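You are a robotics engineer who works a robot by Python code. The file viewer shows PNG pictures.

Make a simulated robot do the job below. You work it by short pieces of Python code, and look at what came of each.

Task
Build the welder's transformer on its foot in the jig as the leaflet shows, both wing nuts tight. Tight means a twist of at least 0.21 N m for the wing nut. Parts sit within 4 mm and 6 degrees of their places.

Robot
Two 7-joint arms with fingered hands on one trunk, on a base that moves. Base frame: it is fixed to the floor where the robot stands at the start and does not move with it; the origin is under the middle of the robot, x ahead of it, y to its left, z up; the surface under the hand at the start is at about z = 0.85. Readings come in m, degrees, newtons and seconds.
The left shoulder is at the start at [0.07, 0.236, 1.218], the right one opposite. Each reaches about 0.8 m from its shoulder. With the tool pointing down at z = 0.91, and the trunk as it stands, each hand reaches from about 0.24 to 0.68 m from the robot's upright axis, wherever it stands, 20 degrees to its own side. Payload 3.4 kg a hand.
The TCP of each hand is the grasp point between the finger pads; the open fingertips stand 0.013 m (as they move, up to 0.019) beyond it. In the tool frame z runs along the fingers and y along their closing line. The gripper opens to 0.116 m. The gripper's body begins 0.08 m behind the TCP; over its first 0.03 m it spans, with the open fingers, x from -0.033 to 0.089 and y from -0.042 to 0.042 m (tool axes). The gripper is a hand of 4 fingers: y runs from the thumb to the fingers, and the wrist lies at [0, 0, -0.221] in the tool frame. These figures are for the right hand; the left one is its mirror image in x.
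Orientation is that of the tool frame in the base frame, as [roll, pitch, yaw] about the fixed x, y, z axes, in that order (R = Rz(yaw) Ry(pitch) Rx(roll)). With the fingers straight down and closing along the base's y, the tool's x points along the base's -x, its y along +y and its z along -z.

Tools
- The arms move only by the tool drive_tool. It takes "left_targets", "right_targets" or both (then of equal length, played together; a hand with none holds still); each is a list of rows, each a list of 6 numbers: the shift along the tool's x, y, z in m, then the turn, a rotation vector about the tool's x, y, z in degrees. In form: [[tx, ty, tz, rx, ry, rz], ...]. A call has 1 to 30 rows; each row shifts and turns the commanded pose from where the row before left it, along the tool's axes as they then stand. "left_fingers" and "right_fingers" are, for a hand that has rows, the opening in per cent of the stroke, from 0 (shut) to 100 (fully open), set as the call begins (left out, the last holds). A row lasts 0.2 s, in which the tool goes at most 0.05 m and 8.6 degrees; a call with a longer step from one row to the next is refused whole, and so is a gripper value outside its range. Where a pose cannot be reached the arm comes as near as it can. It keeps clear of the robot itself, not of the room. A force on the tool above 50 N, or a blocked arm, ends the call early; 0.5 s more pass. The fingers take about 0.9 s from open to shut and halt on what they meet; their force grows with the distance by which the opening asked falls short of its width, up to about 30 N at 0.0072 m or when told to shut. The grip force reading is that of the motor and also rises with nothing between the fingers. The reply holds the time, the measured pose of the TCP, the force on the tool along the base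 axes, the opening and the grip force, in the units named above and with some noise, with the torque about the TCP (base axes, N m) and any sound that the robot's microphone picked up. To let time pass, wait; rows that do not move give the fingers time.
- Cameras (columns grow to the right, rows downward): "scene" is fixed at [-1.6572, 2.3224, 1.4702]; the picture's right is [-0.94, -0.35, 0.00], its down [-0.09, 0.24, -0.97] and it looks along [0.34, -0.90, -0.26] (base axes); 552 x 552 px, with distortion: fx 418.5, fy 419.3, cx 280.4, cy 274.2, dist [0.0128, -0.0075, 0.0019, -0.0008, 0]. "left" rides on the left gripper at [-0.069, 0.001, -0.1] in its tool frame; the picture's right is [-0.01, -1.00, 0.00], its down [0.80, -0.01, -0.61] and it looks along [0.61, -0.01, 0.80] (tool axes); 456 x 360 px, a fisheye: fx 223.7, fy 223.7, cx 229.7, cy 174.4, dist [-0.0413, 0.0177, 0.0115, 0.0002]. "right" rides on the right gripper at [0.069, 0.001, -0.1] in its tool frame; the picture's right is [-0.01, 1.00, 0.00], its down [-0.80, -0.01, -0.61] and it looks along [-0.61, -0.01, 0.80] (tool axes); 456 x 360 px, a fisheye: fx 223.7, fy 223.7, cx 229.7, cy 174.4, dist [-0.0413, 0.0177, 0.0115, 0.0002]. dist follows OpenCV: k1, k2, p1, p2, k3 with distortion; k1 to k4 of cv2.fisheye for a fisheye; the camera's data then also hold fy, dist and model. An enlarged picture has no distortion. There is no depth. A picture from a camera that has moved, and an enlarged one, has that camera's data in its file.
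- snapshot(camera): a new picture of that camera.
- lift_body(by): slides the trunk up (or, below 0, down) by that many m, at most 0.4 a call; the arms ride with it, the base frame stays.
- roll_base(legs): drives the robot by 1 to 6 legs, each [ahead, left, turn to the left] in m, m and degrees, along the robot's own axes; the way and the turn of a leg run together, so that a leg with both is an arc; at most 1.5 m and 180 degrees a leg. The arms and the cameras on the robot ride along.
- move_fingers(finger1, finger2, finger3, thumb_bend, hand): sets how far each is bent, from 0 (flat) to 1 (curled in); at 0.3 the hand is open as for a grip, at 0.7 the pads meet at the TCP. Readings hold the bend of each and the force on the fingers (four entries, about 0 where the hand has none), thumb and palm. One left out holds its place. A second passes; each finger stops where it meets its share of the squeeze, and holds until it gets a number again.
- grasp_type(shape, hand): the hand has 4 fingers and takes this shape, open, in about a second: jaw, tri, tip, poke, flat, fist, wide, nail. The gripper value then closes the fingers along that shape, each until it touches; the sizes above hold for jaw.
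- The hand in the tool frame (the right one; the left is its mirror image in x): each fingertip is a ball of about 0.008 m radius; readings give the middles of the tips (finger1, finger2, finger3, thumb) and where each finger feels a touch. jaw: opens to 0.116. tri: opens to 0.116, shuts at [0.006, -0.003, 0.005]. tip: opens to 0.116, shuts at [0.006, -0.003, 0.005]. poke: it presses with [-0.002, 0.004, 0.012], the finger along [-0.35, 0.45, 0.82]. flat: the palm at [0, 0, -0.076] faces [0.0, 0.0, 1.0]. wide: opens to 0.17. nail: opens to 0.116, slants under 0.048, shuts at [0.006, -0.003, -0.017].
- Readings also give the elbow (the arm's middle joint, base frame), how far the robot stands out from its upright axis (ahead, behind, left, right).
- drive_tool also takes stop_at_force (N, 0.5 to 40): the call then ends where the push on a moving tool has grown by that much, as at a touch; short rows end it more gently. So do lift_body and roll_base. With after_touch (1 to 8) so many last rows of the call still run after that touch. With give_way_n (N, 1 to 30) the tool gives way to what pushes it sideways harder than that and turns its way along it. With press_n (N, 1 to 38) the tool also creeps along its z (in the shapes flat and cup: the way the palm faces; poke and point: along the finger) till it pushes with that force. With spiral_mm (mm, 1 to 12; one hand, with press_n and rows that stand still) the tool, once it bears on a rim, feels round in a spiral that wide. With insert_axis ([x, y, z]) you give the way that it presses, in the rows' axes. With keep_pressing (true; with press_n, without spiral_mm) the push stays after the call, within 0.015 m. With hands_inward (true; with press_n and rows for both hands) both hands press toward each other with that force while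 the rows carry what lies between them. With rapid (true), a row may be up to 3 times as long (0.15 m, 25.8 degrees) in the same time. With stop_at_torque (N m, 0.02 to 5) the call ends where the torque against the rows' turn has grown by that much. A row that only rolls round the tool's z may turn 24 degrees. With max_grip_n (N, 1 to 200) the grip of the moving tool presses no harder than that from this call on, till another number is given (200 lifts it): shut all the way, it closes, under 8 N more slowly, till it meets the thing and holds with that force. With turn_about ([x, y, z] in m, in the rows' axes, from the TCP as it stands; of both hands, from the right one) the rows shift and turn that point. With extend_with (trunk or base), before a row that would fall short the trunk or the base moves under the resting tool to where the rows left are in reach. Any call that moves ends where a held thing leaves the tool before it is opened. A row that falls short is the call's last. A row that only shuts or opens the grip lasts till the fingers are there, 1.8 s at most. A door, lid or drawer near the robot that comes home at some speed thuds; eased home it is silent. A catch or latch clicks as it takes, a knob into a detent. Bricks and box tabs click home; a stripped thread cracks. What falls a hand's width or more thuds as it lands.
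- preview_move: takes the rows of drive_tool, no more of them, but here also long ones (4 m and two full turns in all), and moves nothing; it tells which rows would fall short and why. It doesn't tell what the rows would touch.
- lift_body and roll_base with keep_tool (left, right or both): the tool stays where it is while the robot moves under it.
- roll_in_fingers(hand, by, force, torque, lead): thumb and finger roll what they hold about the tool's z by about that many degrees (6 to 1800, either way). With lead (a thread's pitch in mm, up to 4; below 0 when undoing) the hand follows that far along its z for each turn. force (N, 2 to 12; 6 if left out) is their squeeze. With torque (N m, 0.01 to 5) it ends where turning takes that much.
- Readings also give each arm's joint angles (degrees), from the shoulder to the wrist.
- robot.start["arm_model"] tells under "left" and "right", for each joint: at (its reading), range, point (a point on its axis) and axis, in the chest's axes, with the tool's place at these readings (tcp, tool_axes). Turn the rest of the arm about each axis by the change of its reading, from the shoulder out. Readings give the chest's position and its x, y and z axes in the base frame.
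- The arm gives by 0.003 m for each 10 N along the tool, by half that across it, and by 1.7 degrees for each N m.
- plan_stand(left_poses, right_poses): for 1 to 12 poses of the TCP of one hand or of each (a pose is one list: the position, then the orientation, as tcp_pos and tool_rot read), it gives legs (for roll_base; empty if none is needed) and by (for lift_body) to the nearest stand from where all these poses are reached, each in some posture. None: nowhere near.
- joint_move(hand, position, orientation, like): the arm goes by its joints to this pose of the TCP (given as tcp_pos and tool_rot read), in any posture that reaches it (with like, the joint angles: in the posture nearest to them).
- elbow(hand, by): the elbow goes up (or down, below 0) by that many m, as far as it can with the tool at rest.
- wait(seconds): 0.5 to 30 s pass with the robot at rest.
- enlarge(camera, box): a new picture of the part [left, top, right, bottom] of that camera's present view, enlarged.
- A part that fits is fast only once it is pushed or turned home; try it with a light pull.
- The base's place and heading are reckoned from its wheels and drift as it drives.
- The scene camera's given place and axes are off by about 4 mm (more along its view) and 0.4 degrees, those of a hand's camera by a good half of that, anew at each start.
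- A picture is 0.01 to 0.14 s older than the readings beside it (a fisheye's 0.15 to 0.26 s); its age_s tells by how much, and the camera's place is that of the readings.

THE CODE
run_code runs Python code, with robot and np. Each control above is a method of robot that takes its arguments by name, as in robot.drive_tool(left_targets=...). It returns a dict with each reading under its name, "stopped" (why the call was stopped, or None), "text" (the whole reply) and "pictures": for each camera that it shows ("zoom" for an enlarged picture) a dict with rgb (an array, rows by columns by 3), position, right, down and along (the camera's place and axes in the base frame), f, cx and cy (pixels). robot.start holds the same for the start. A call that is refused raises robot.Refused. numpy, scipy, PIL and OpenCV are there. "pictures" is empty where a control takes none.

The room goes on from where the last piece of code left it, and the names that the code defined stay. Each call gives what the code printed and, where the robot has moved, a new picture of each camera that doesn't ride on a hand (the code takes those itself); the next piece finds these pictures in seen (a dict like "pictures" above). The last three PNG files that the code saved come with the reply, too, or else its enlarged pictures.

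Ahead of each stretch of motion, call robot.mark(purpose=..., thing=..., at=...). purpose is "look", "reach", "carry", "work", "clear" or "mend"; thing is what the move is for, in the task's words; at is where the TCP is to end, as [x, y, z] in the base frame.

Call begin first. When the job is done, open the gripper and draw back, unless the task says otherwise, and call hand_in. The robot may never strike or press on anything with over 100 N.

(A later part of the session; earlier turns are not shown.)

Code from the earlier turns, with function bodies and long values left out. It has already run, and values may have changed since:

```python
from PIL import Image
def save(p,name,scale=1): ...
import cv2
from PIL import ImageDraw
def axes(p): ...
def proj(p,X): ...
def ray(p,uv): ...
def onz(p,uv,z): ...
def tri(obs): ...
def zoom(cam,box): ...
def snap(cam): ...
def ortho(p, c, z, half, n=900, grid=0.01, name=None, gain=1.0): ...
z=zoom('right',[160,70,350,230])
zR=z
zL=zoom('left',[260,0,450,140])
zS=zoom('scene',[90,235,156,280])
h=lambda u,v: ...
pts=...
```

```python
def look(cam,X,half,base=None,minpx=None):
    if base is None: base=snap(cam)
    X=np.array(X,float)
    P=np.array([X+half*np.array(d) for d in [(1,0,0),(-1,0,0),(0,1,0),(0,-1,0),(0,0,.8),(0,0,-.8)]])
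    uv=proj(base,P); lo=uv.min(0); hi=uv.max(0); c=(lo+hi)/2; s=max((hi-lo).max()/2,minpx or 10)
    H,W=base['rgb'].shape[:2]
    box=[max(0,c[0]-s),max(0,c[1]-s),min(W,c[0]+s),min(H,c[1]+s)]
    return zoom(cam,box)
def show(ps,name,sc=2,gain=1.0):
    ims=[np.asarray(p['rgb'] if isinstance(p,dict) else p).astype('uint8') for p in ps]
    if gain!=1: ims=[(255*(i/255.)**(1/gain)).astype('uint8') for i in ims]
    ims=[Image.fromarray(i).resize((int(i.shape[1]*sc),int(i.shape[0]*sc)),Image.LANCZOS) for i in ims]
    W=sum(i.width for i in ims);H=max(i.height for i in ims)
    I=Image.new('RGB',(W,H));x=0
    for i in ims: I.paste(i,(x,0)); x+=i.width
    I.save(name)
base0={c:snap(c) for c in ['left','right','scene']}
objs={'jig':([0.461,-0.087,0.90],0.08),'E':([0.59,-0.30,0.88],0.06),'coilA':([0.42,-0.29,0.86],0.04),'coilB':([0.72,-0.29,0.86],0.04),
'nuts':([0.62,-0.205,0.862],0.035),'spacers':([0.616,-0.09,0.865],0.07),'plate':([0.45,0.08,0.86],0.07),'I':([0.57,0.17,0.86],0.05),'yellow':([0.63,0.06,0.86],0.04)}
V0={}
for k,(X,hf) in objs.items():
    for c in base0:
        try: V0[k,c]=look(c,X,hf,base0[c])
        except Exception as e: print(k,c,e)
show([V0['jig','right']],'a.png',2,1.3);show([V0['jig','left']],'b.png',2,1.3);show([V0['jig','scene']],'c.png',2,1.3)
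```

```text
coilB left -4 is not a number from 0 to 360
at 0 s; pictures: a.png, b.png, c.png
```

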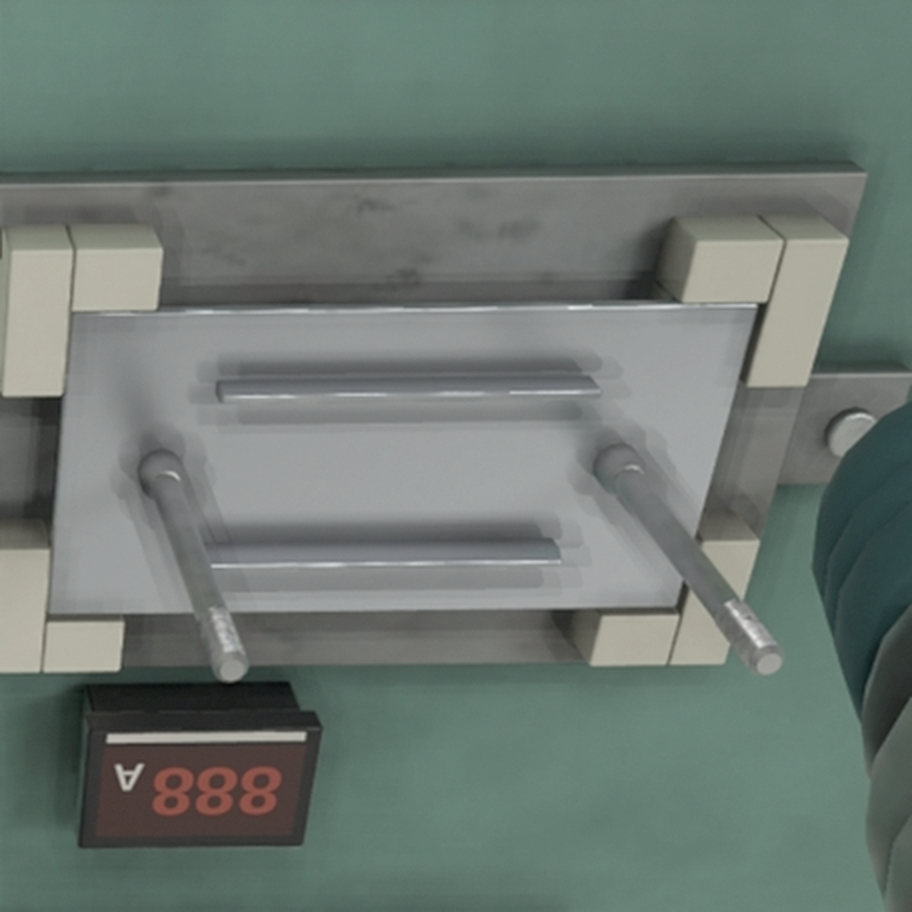

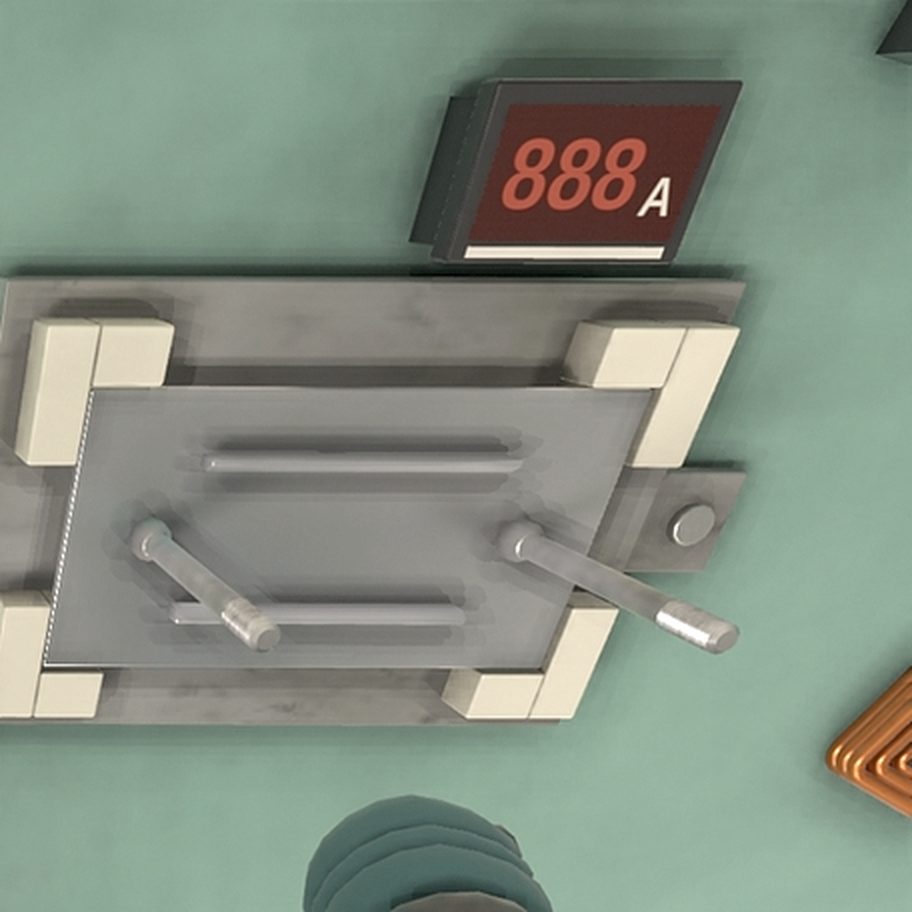

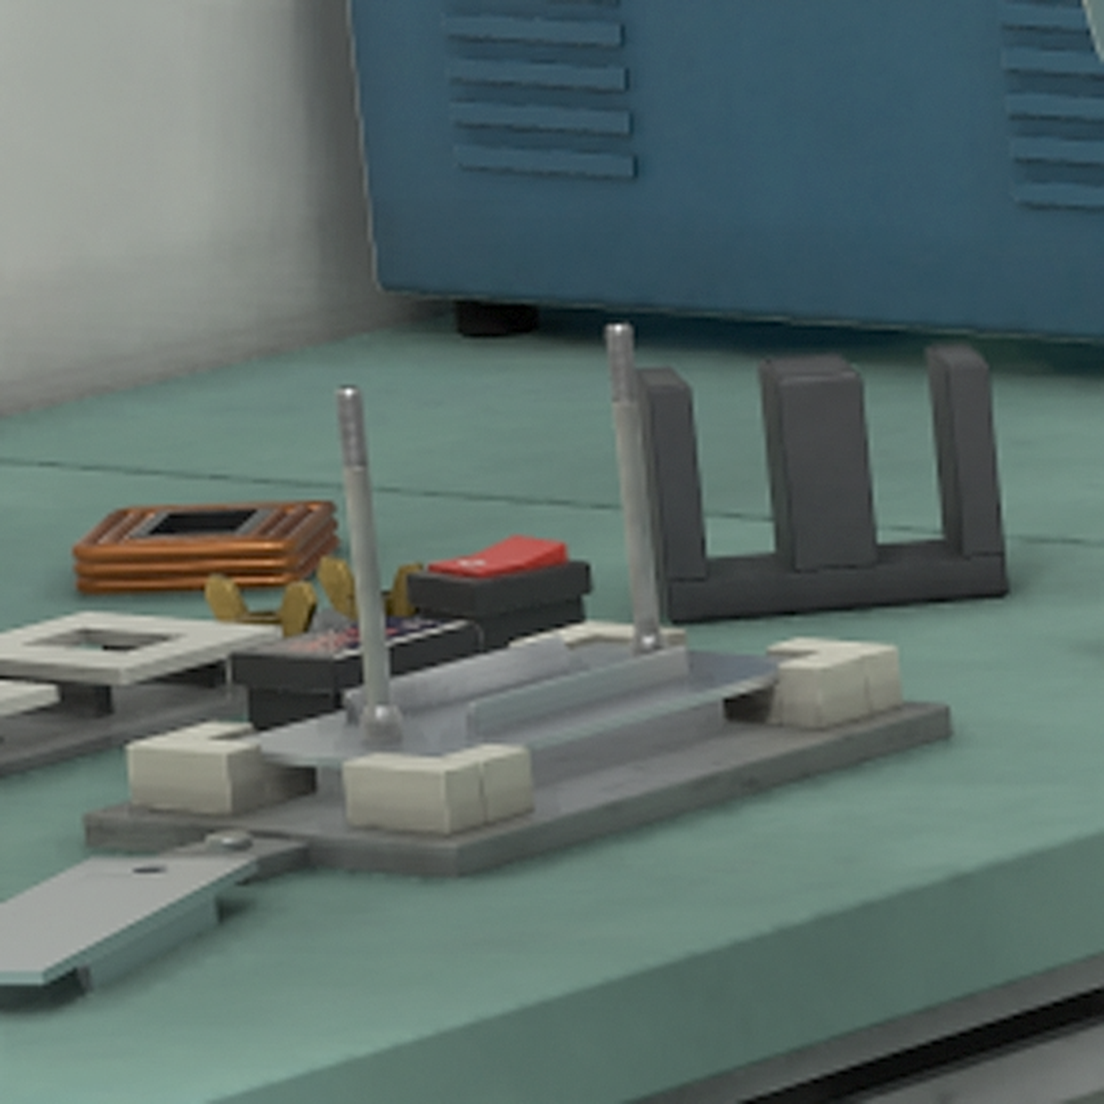

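```python
show([V0['E','right'],V0['E','left']],'a.png',2,1.6);show([V0['nuts','right'],V0['nuts','left']],'b.png',2,1.3);show([V0['coilA','right'],V0['coilB','right']],'c.png',2,1.3)
```

```text
at 0 s; pictures: a.png, b.png, c.png
```

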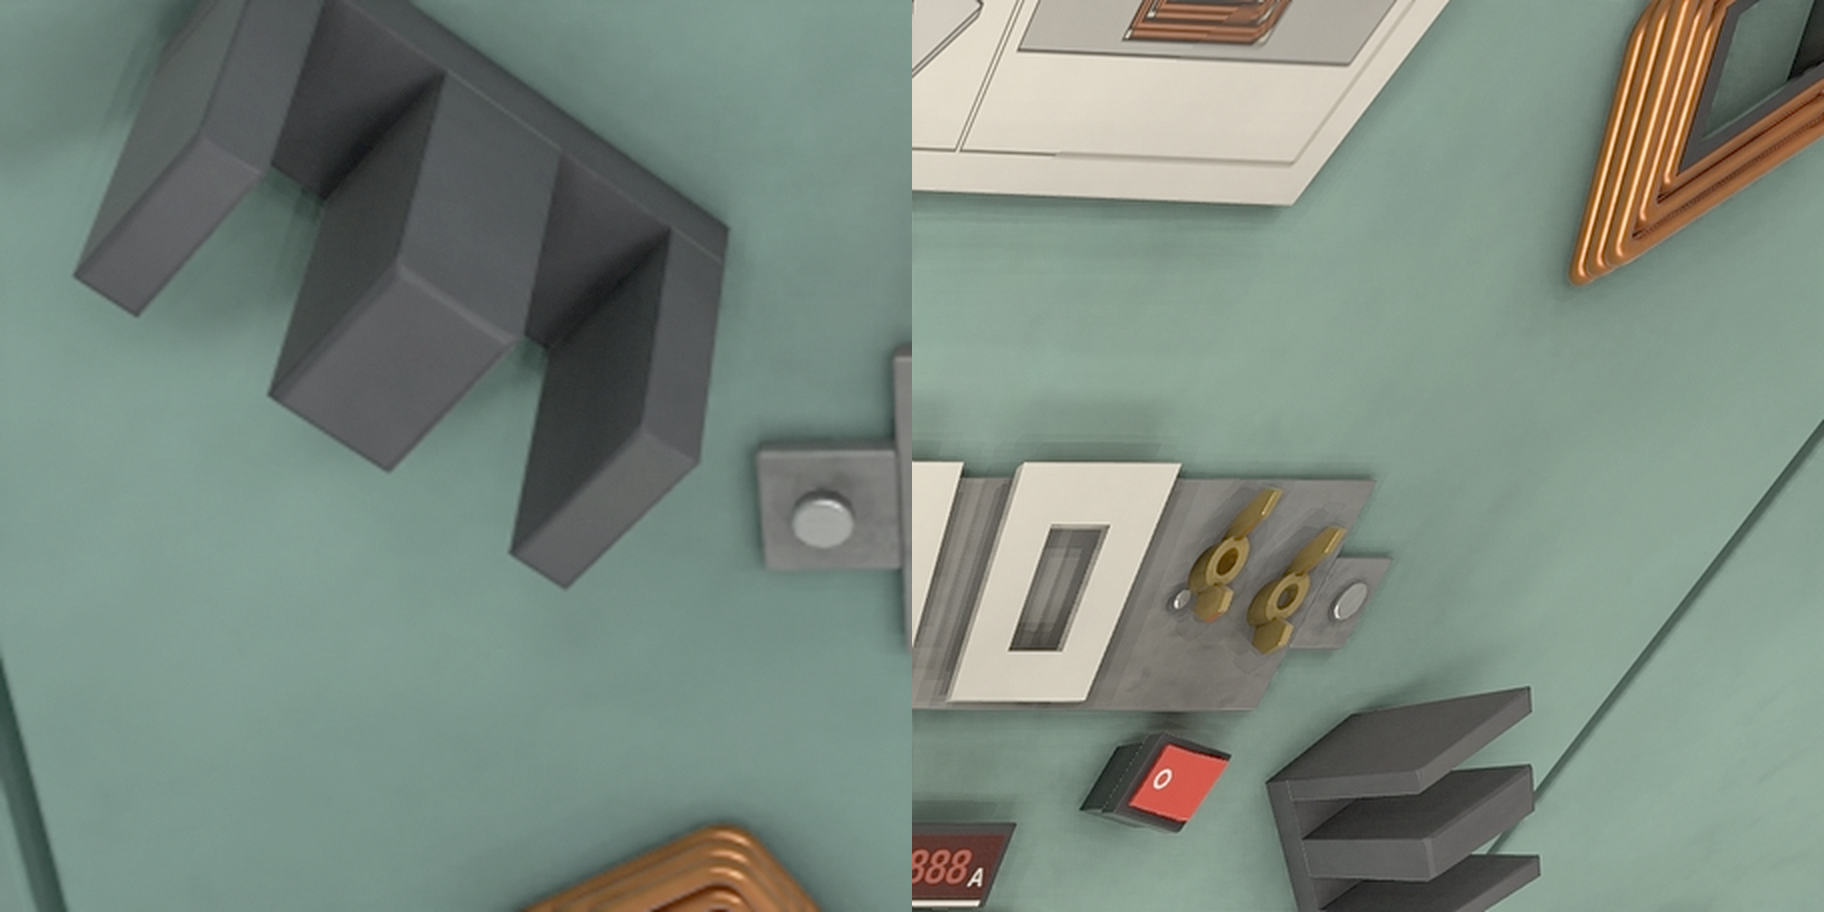

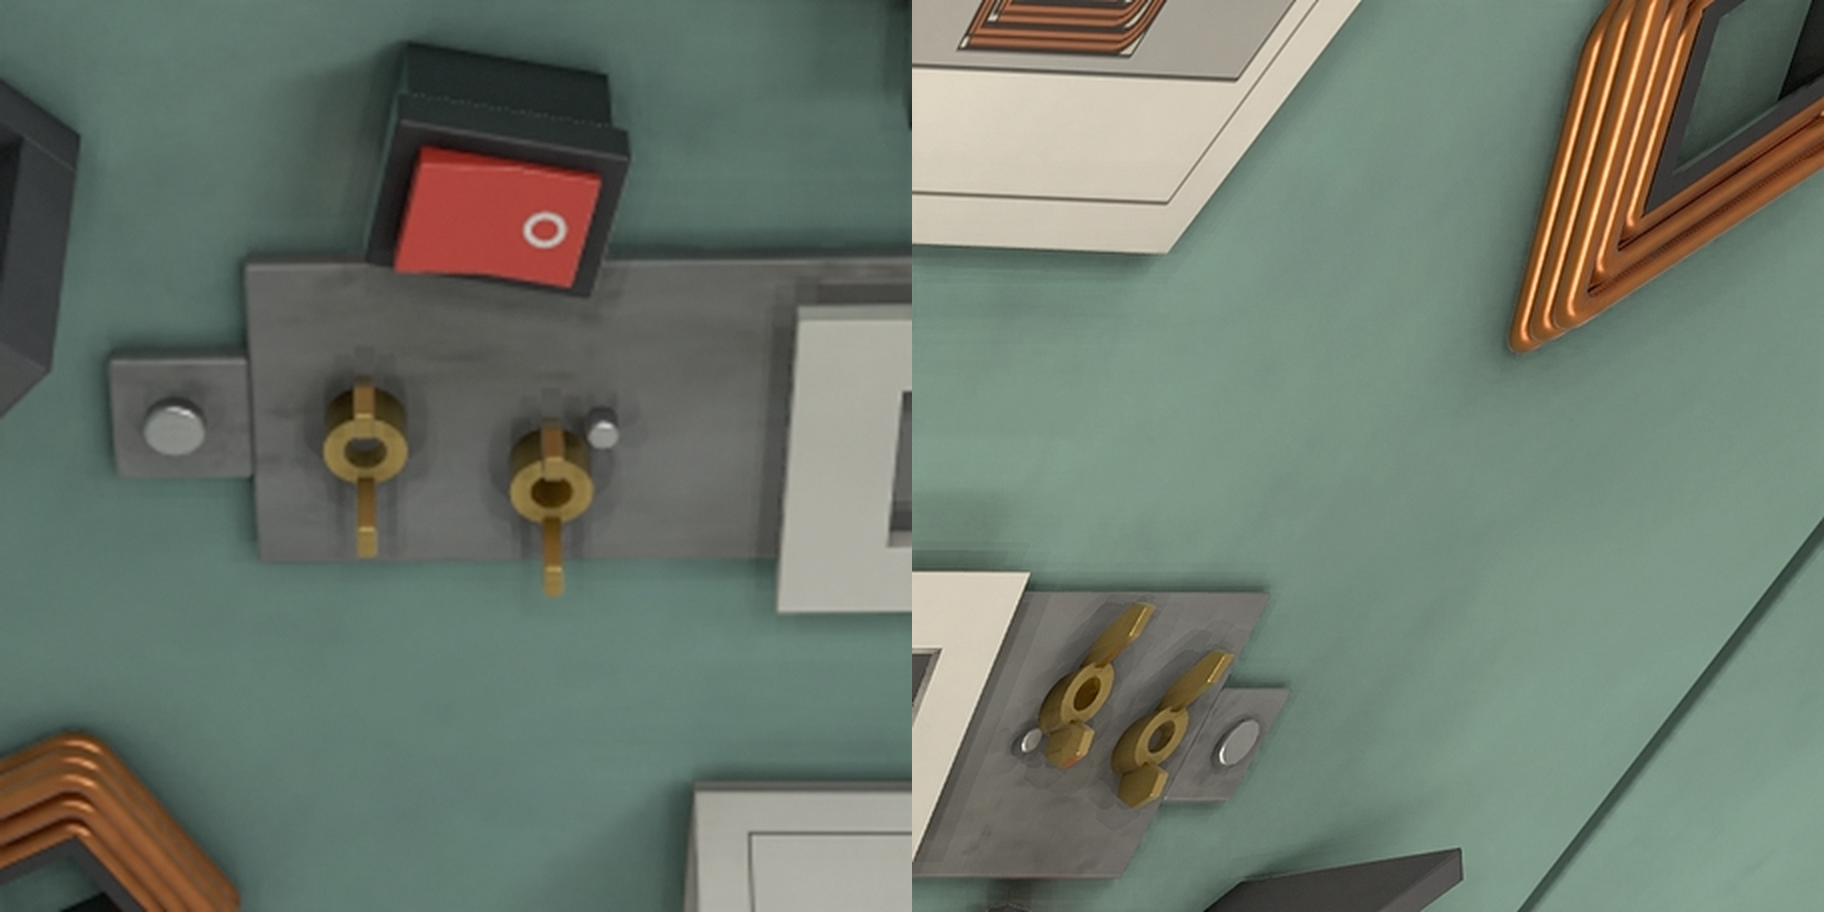

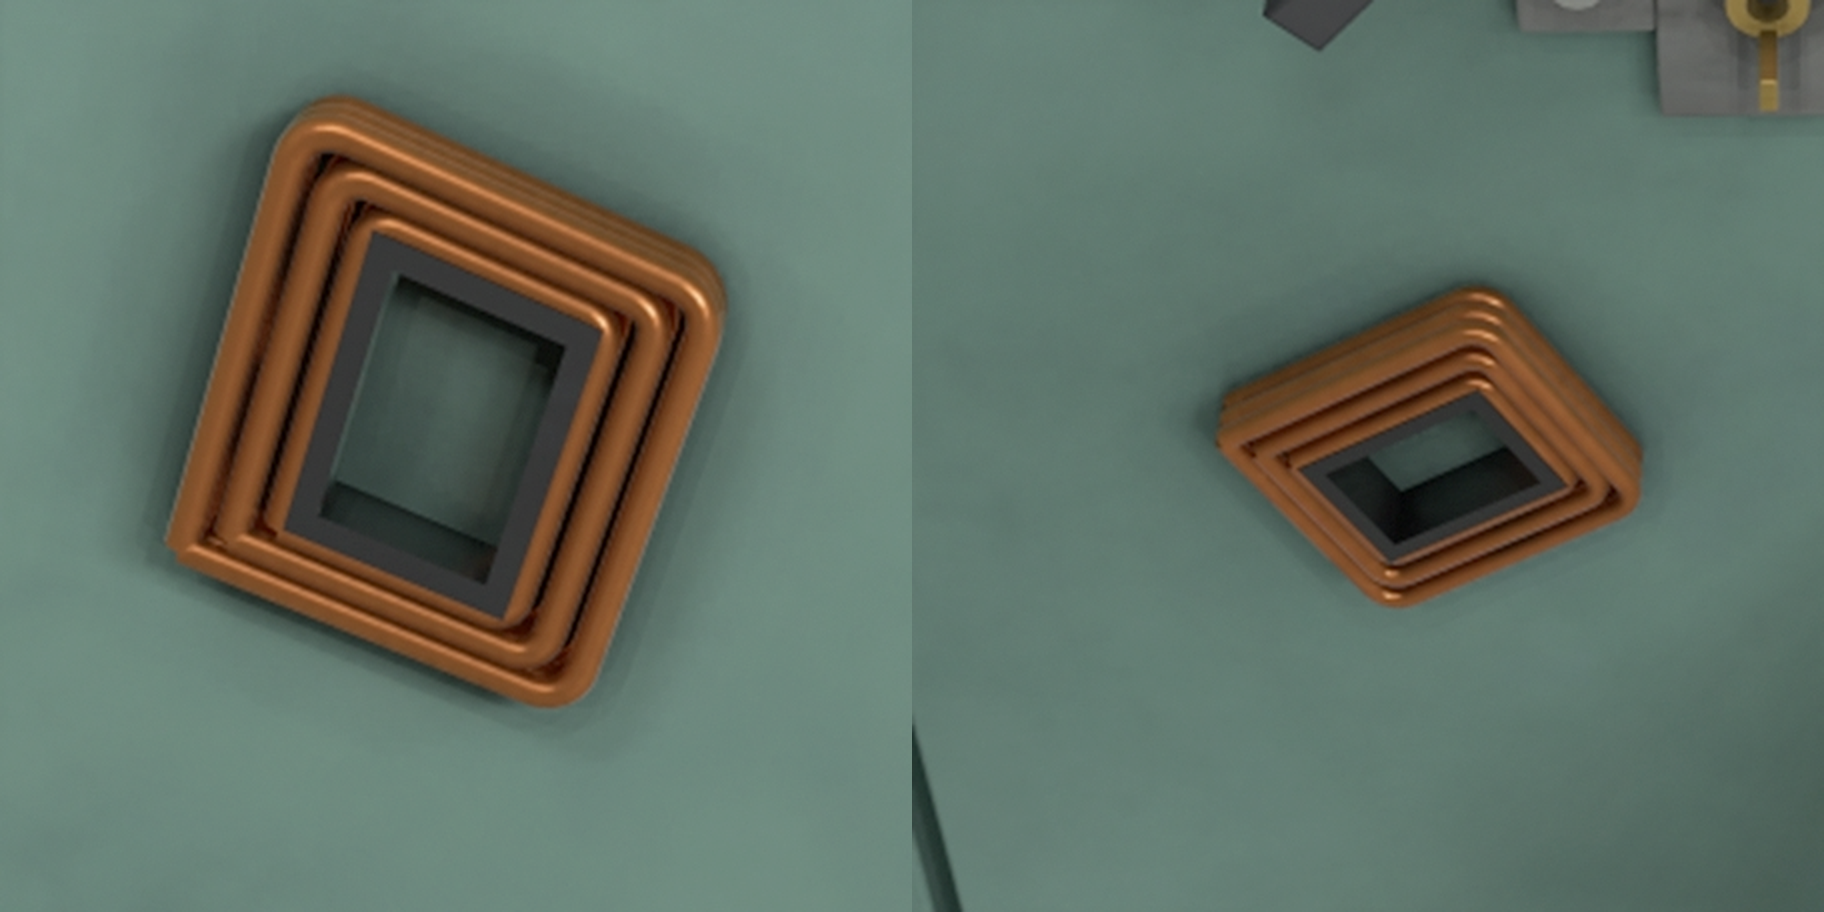

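```python
show([V0['spacers','right'],V0['spacers','left']],'a.png',2,1.1);show([V0['plate','scene'],V0['spacers','scene']],'b.png',1.7,1.3);show([V0['nuts','scene'],V0['coilA','scene'],V0['yellow','scene']],'c.png',1.2,1.3)
```

```text
at 0 s; pictures: a.png, b.png, c.png
```

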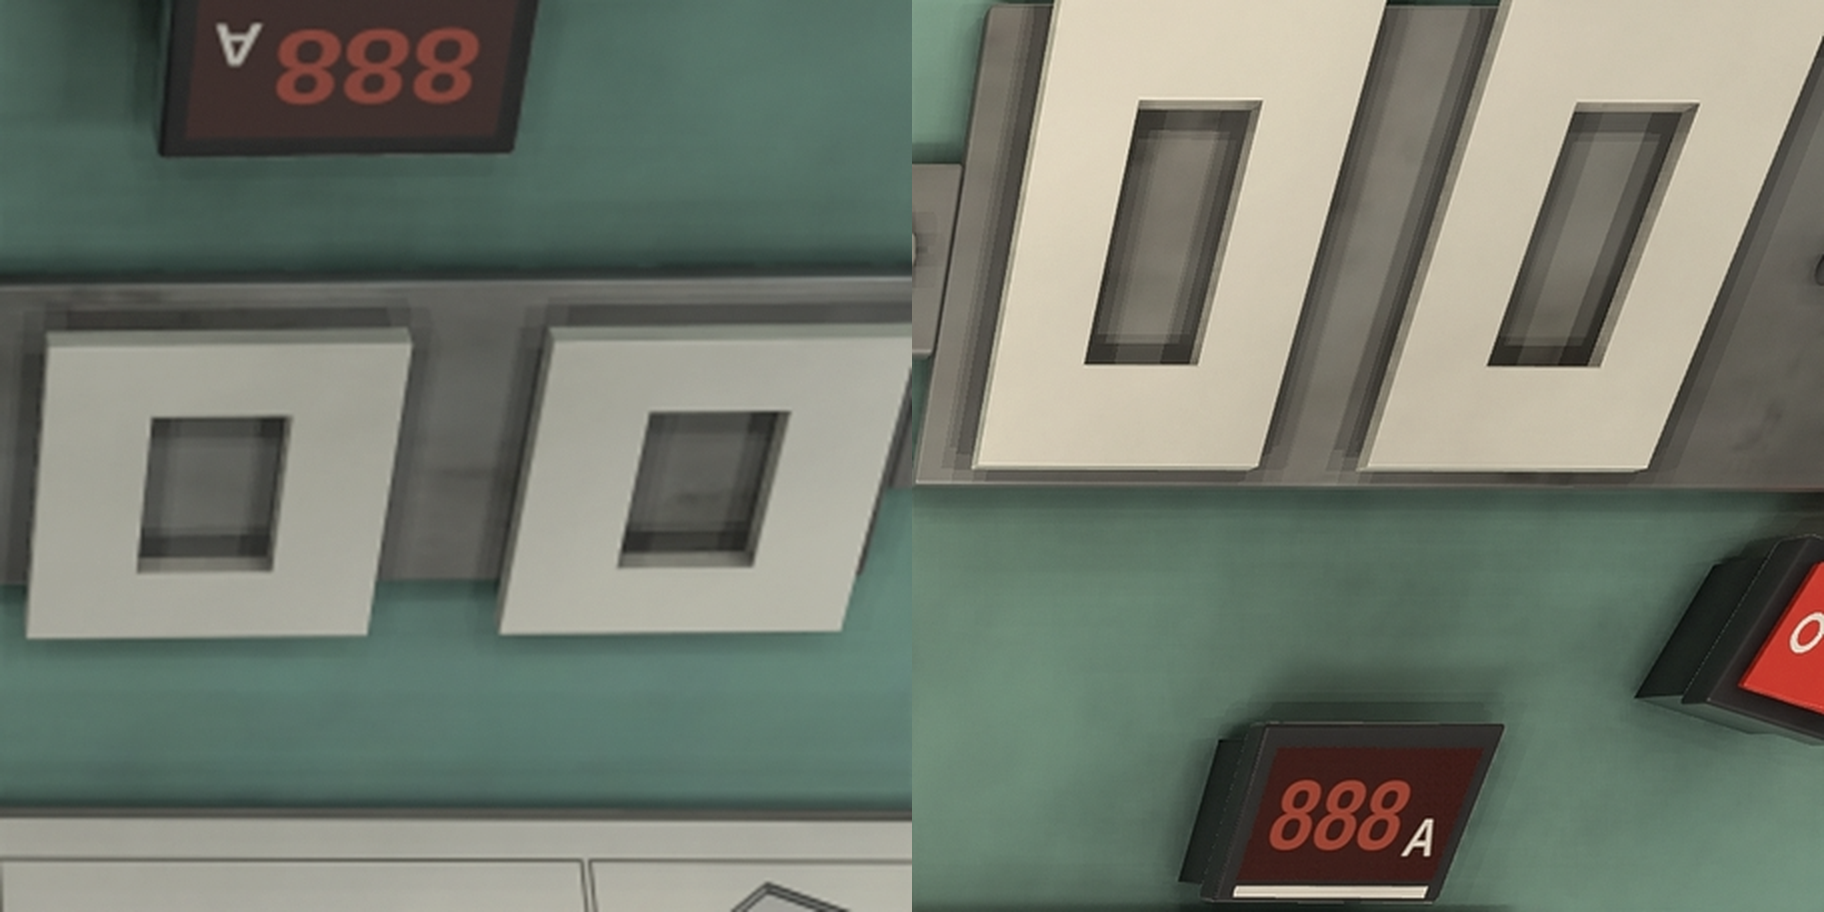

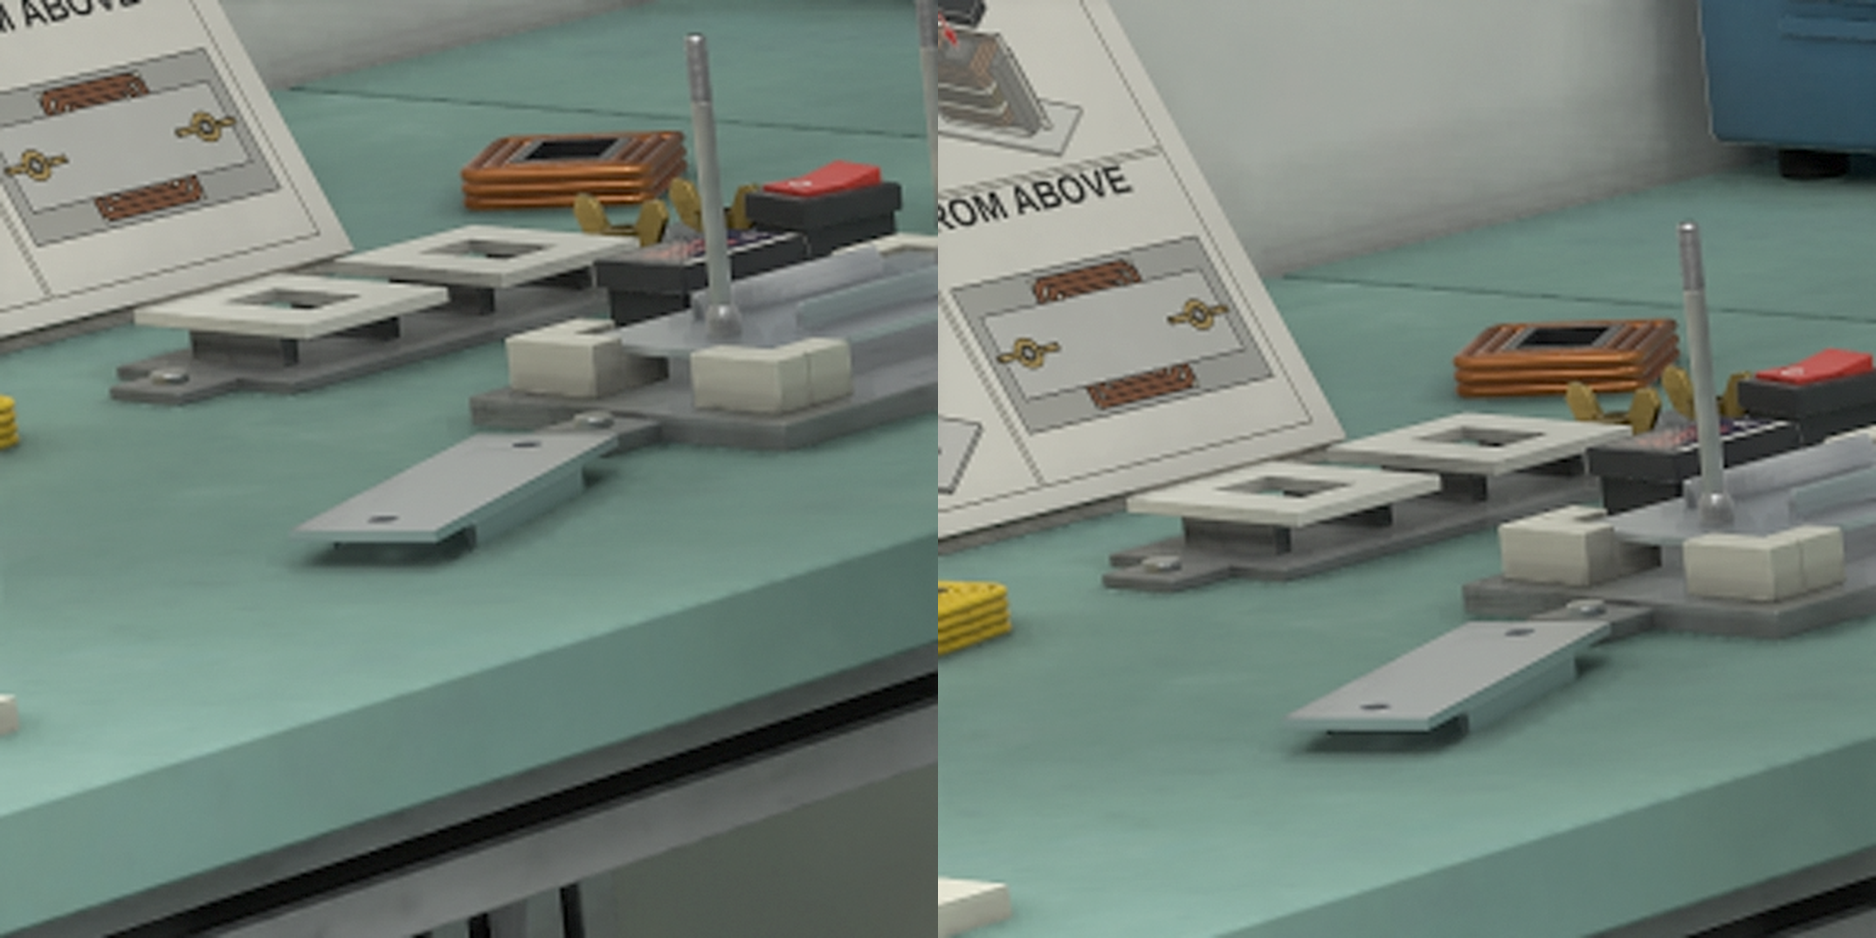

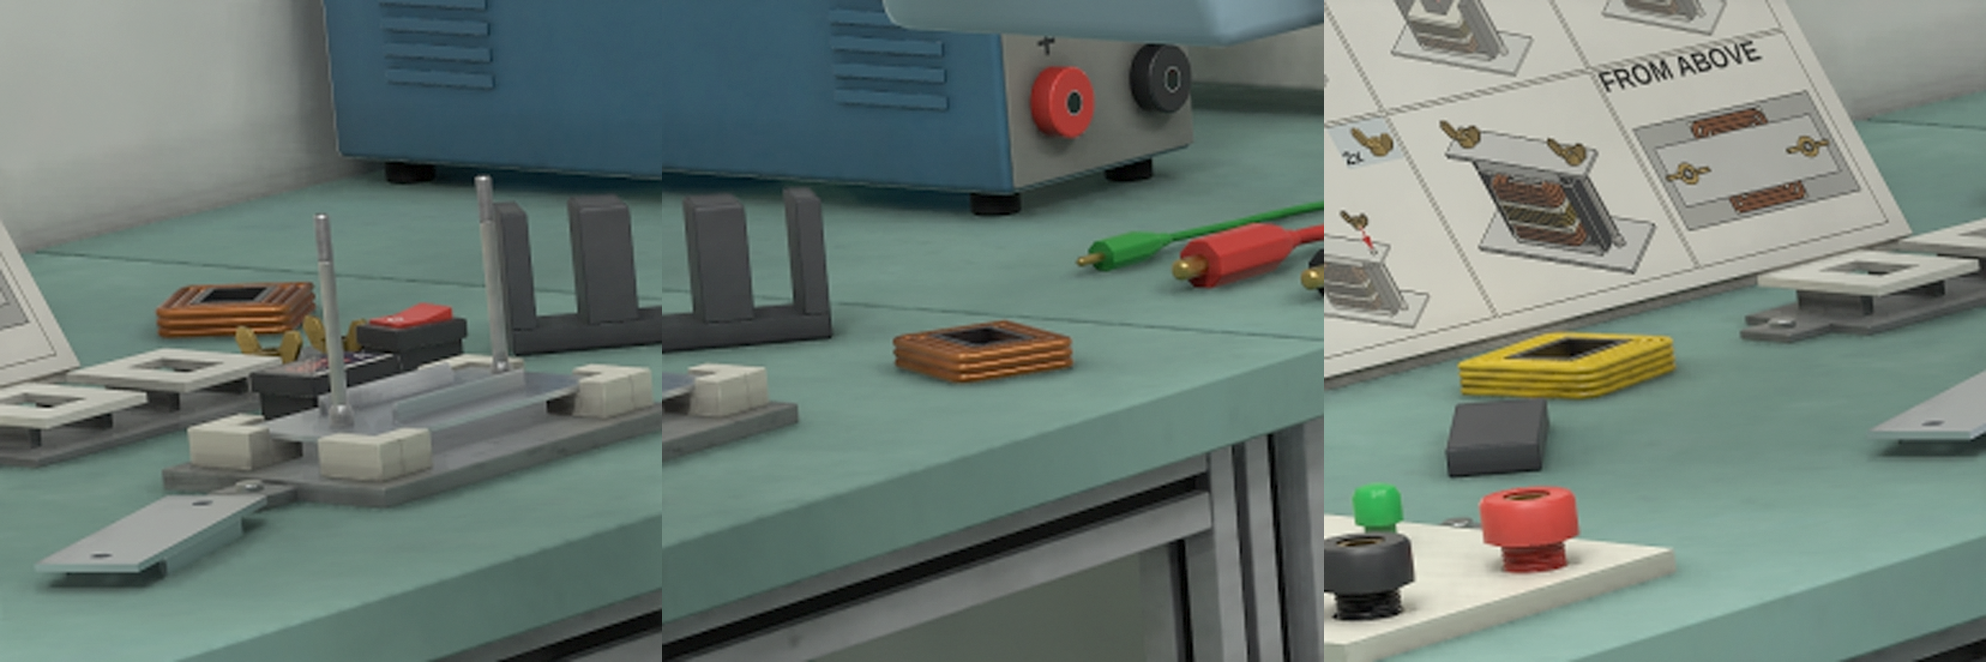

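```python
def T(name,*obs):
    X,e=tri(list(obs)); print(name,X,[float(v) for v in e]); return X
jr,jl,js=V0['jig','right'],V0['jig','left'],V0['jig','scene']
h2=lambda u,v:h(u-912,v)
T('stud -y',(jr,h(231,664)),(jl,h(724,637)))
T('stud +y',(jr,h(767,659)),(jl,h(265,638)))
T('foot --',(jr,h(72,313)),(jl,h(541,667)))
T('foot -+',(jr,h(757,305)),(jl,h(45,665)))
T('foot +-',(jr,h(51,612)),(jl,h(654,390)))
T('foot ++',(jr,h(678,607)),(jl,h(93,387)))
T('rail near -y',(jr,h(222,394)),(jl,h(466,619)))
T('rail near +y',(jr,h(598,390)),(jl,h(175,617)))
T('rail far +y',(jr,h(558,562)),(jl,h(209,464)))
T('jigbase -+',(jr,h(867,173)),(zL,h(37,835)))
er,el=V0['E','right'],V0['E','left']
T('E top a',(er,h(567,588)),(el,h2(1530,687)))
T('E top b',(er,h(699,461)),(el,h2(1419,772)))
T('E bot',(er,h(729,229)),(el,h2(1267,782)))
T('E mid top',(er,h(389,471)),(el,h2(1532,766)))
sr,sl=V0['spacers','right'],V0['spacers','left']
T('sp1 a',(sr,h(151,417)),(sl,h2(1601,367)))
T('sp1 b',(sr,h(292,415)),(sl,h2(1487,366)))
T('sp1 c',(sr,h(137,573)),(sl,h2(1699,103)))
T('sp1 d',(sr,h(273,571)),(sl,h2(1577,102)))
T('sp1 oa',(sr,h(48,346)),(sl,h2(1648,468)))
T('sp1 ob',(sr,h(412,343)),(sl,h2(1366,467)))
T('sp2 a',(sr,h(650,412)),(sl,h2(1198,365)))
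T('sp2 b',(sr,h(791,410)),(sl,h2(1085,364)))
T('sp2 c',(sr,h(617,568)),(sl,h2(1262,100)))
T('sp2 d',(sr,h(754,567)),(sl,h2(1139,99)))
nr,nl=V0['nuts','right'],V0['nuts','left']
T('nut1 hub',(nr,h(366,451)),(nl,h2(1162,737)))
T('nut2 hub',(nr,h(552,491)),(nl,h2(1088,693)))
T('nut1 wing far',(nr,h(367,543)),(nl,h2(1222,662)))
T('nut1 wing near',(nr,h(364,410)),(nl,h2(1162,785)))
T('pin',(nr,h(603,435)),(nl,h2(1031,741)))
T('rack corner',(nr,h(246,265)),(nl,h2(1118,877)))
T('rack corner2',(nr,h(260,561)),(nl,h2(1269,593)))
z1=look('scene',[0.4666,0.078,1.15],0.10,base0['scene']);z2=look('scene',[0.3,0,0.6],0.6,base0['scene'])
show([z1],'a.png',2,1.4);show([z2],'b.png',2,1.4)
show([V0['plate','left'],V0['I','left']],'c.png',2)
```

```text
stud -y [ 0.4603 -0.1326  0.9501] [1.34, 1.34]
stud +y [ 0.4598 -0.042   0.9506] [1.74, 1.74]
foot -- [ 0.4289 -0.1522  0.8705] [1.49, 1.49]
foot -+ [ 0.4284 -0.0227  0.871 ] [1.53, 1.53]
foot +- [ 0.4921 -0.1516  0.8707] [1.13, 1.13]
foot ++ [ 0.4918 -0.0218  0.8712] [1.38, 1.38]
rail near -y [ 0.4426 -0.1236  0.8776] [1.15, 1.15]
rail near +y [ 0.4425 -0.0513  0.8768] [1.57, 1.57]
rail far +y [ 0.4777 -0.0509  0.8773] [2.15, 2.15]
jigbase -+ [ 0.4081 -0.0033  0.8588] [1.25, 1.25]
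E top a [ 0.5855 -0.2807  0.9088] [0.87, 0.87]
E top b [ 0.5627 -0.2608  0.9098] [0.75, 0.75]
E bot [ 0.5637 -0.2606  0.8519] [1.07, 1.07]
E mid top [ 0.5649 -0.303   0.9085] [0.83, 0.83]
sp1 a [ 0.6003 -0.1373  0.8675] [1.39, 1.39]
sp1 b [ 0.6003 -0.116   0.8673] [1.4, 1.4]
sp1 c [ 0.6317 -0.1369  0.8672] [1.34, 1.34]
sp1 d [ 0.6315 -0.1157  0.8673] [1.26, 1.26]
sp1 oa [ 0.5869 -0.1539  0.8674] [1.25, 1.25]
sp1 ob [ 0.5867 -0.0995  0.8672] [1.55, 1.55]
sp2 a [ 0.5999 -0.0618  0.8675] [1.56, 1.56]
sp2 b [ 0.5998 -0.0406  0.8676] [1.5, 1.5]
sp2 c [ 0.6315 -0.0615  0.867 ] [1.49, 1.49]
sp2 d [ 0.6313 -0.0402  0.8673] [1.46, 1.46]
nut1 hub [ 0.6163 -0.2188  0.8616] [1.09, 1.09]
nut2 hub [ 0.6249 -0.1897  0.8614] [1.07, 1.07]
nut1 wing far [ 0.6292 -0.2188  0.8687] [0.94, 0.94]
nut1 wing near [ 0.604  -0.2195  0.8686] [0.12, 0.12]
pin [ 0.6161 -0.1816  0.8581] [1.34, 1.34]
rack corner [ 0.5867 -0.2366  0.8525] [1.38, 1.38]
rack corner2 [ 0.6469 -0.2364  0.8522] [1.2, 1.2]
at 0 s; pictures: a.png, b.png, c.png
```

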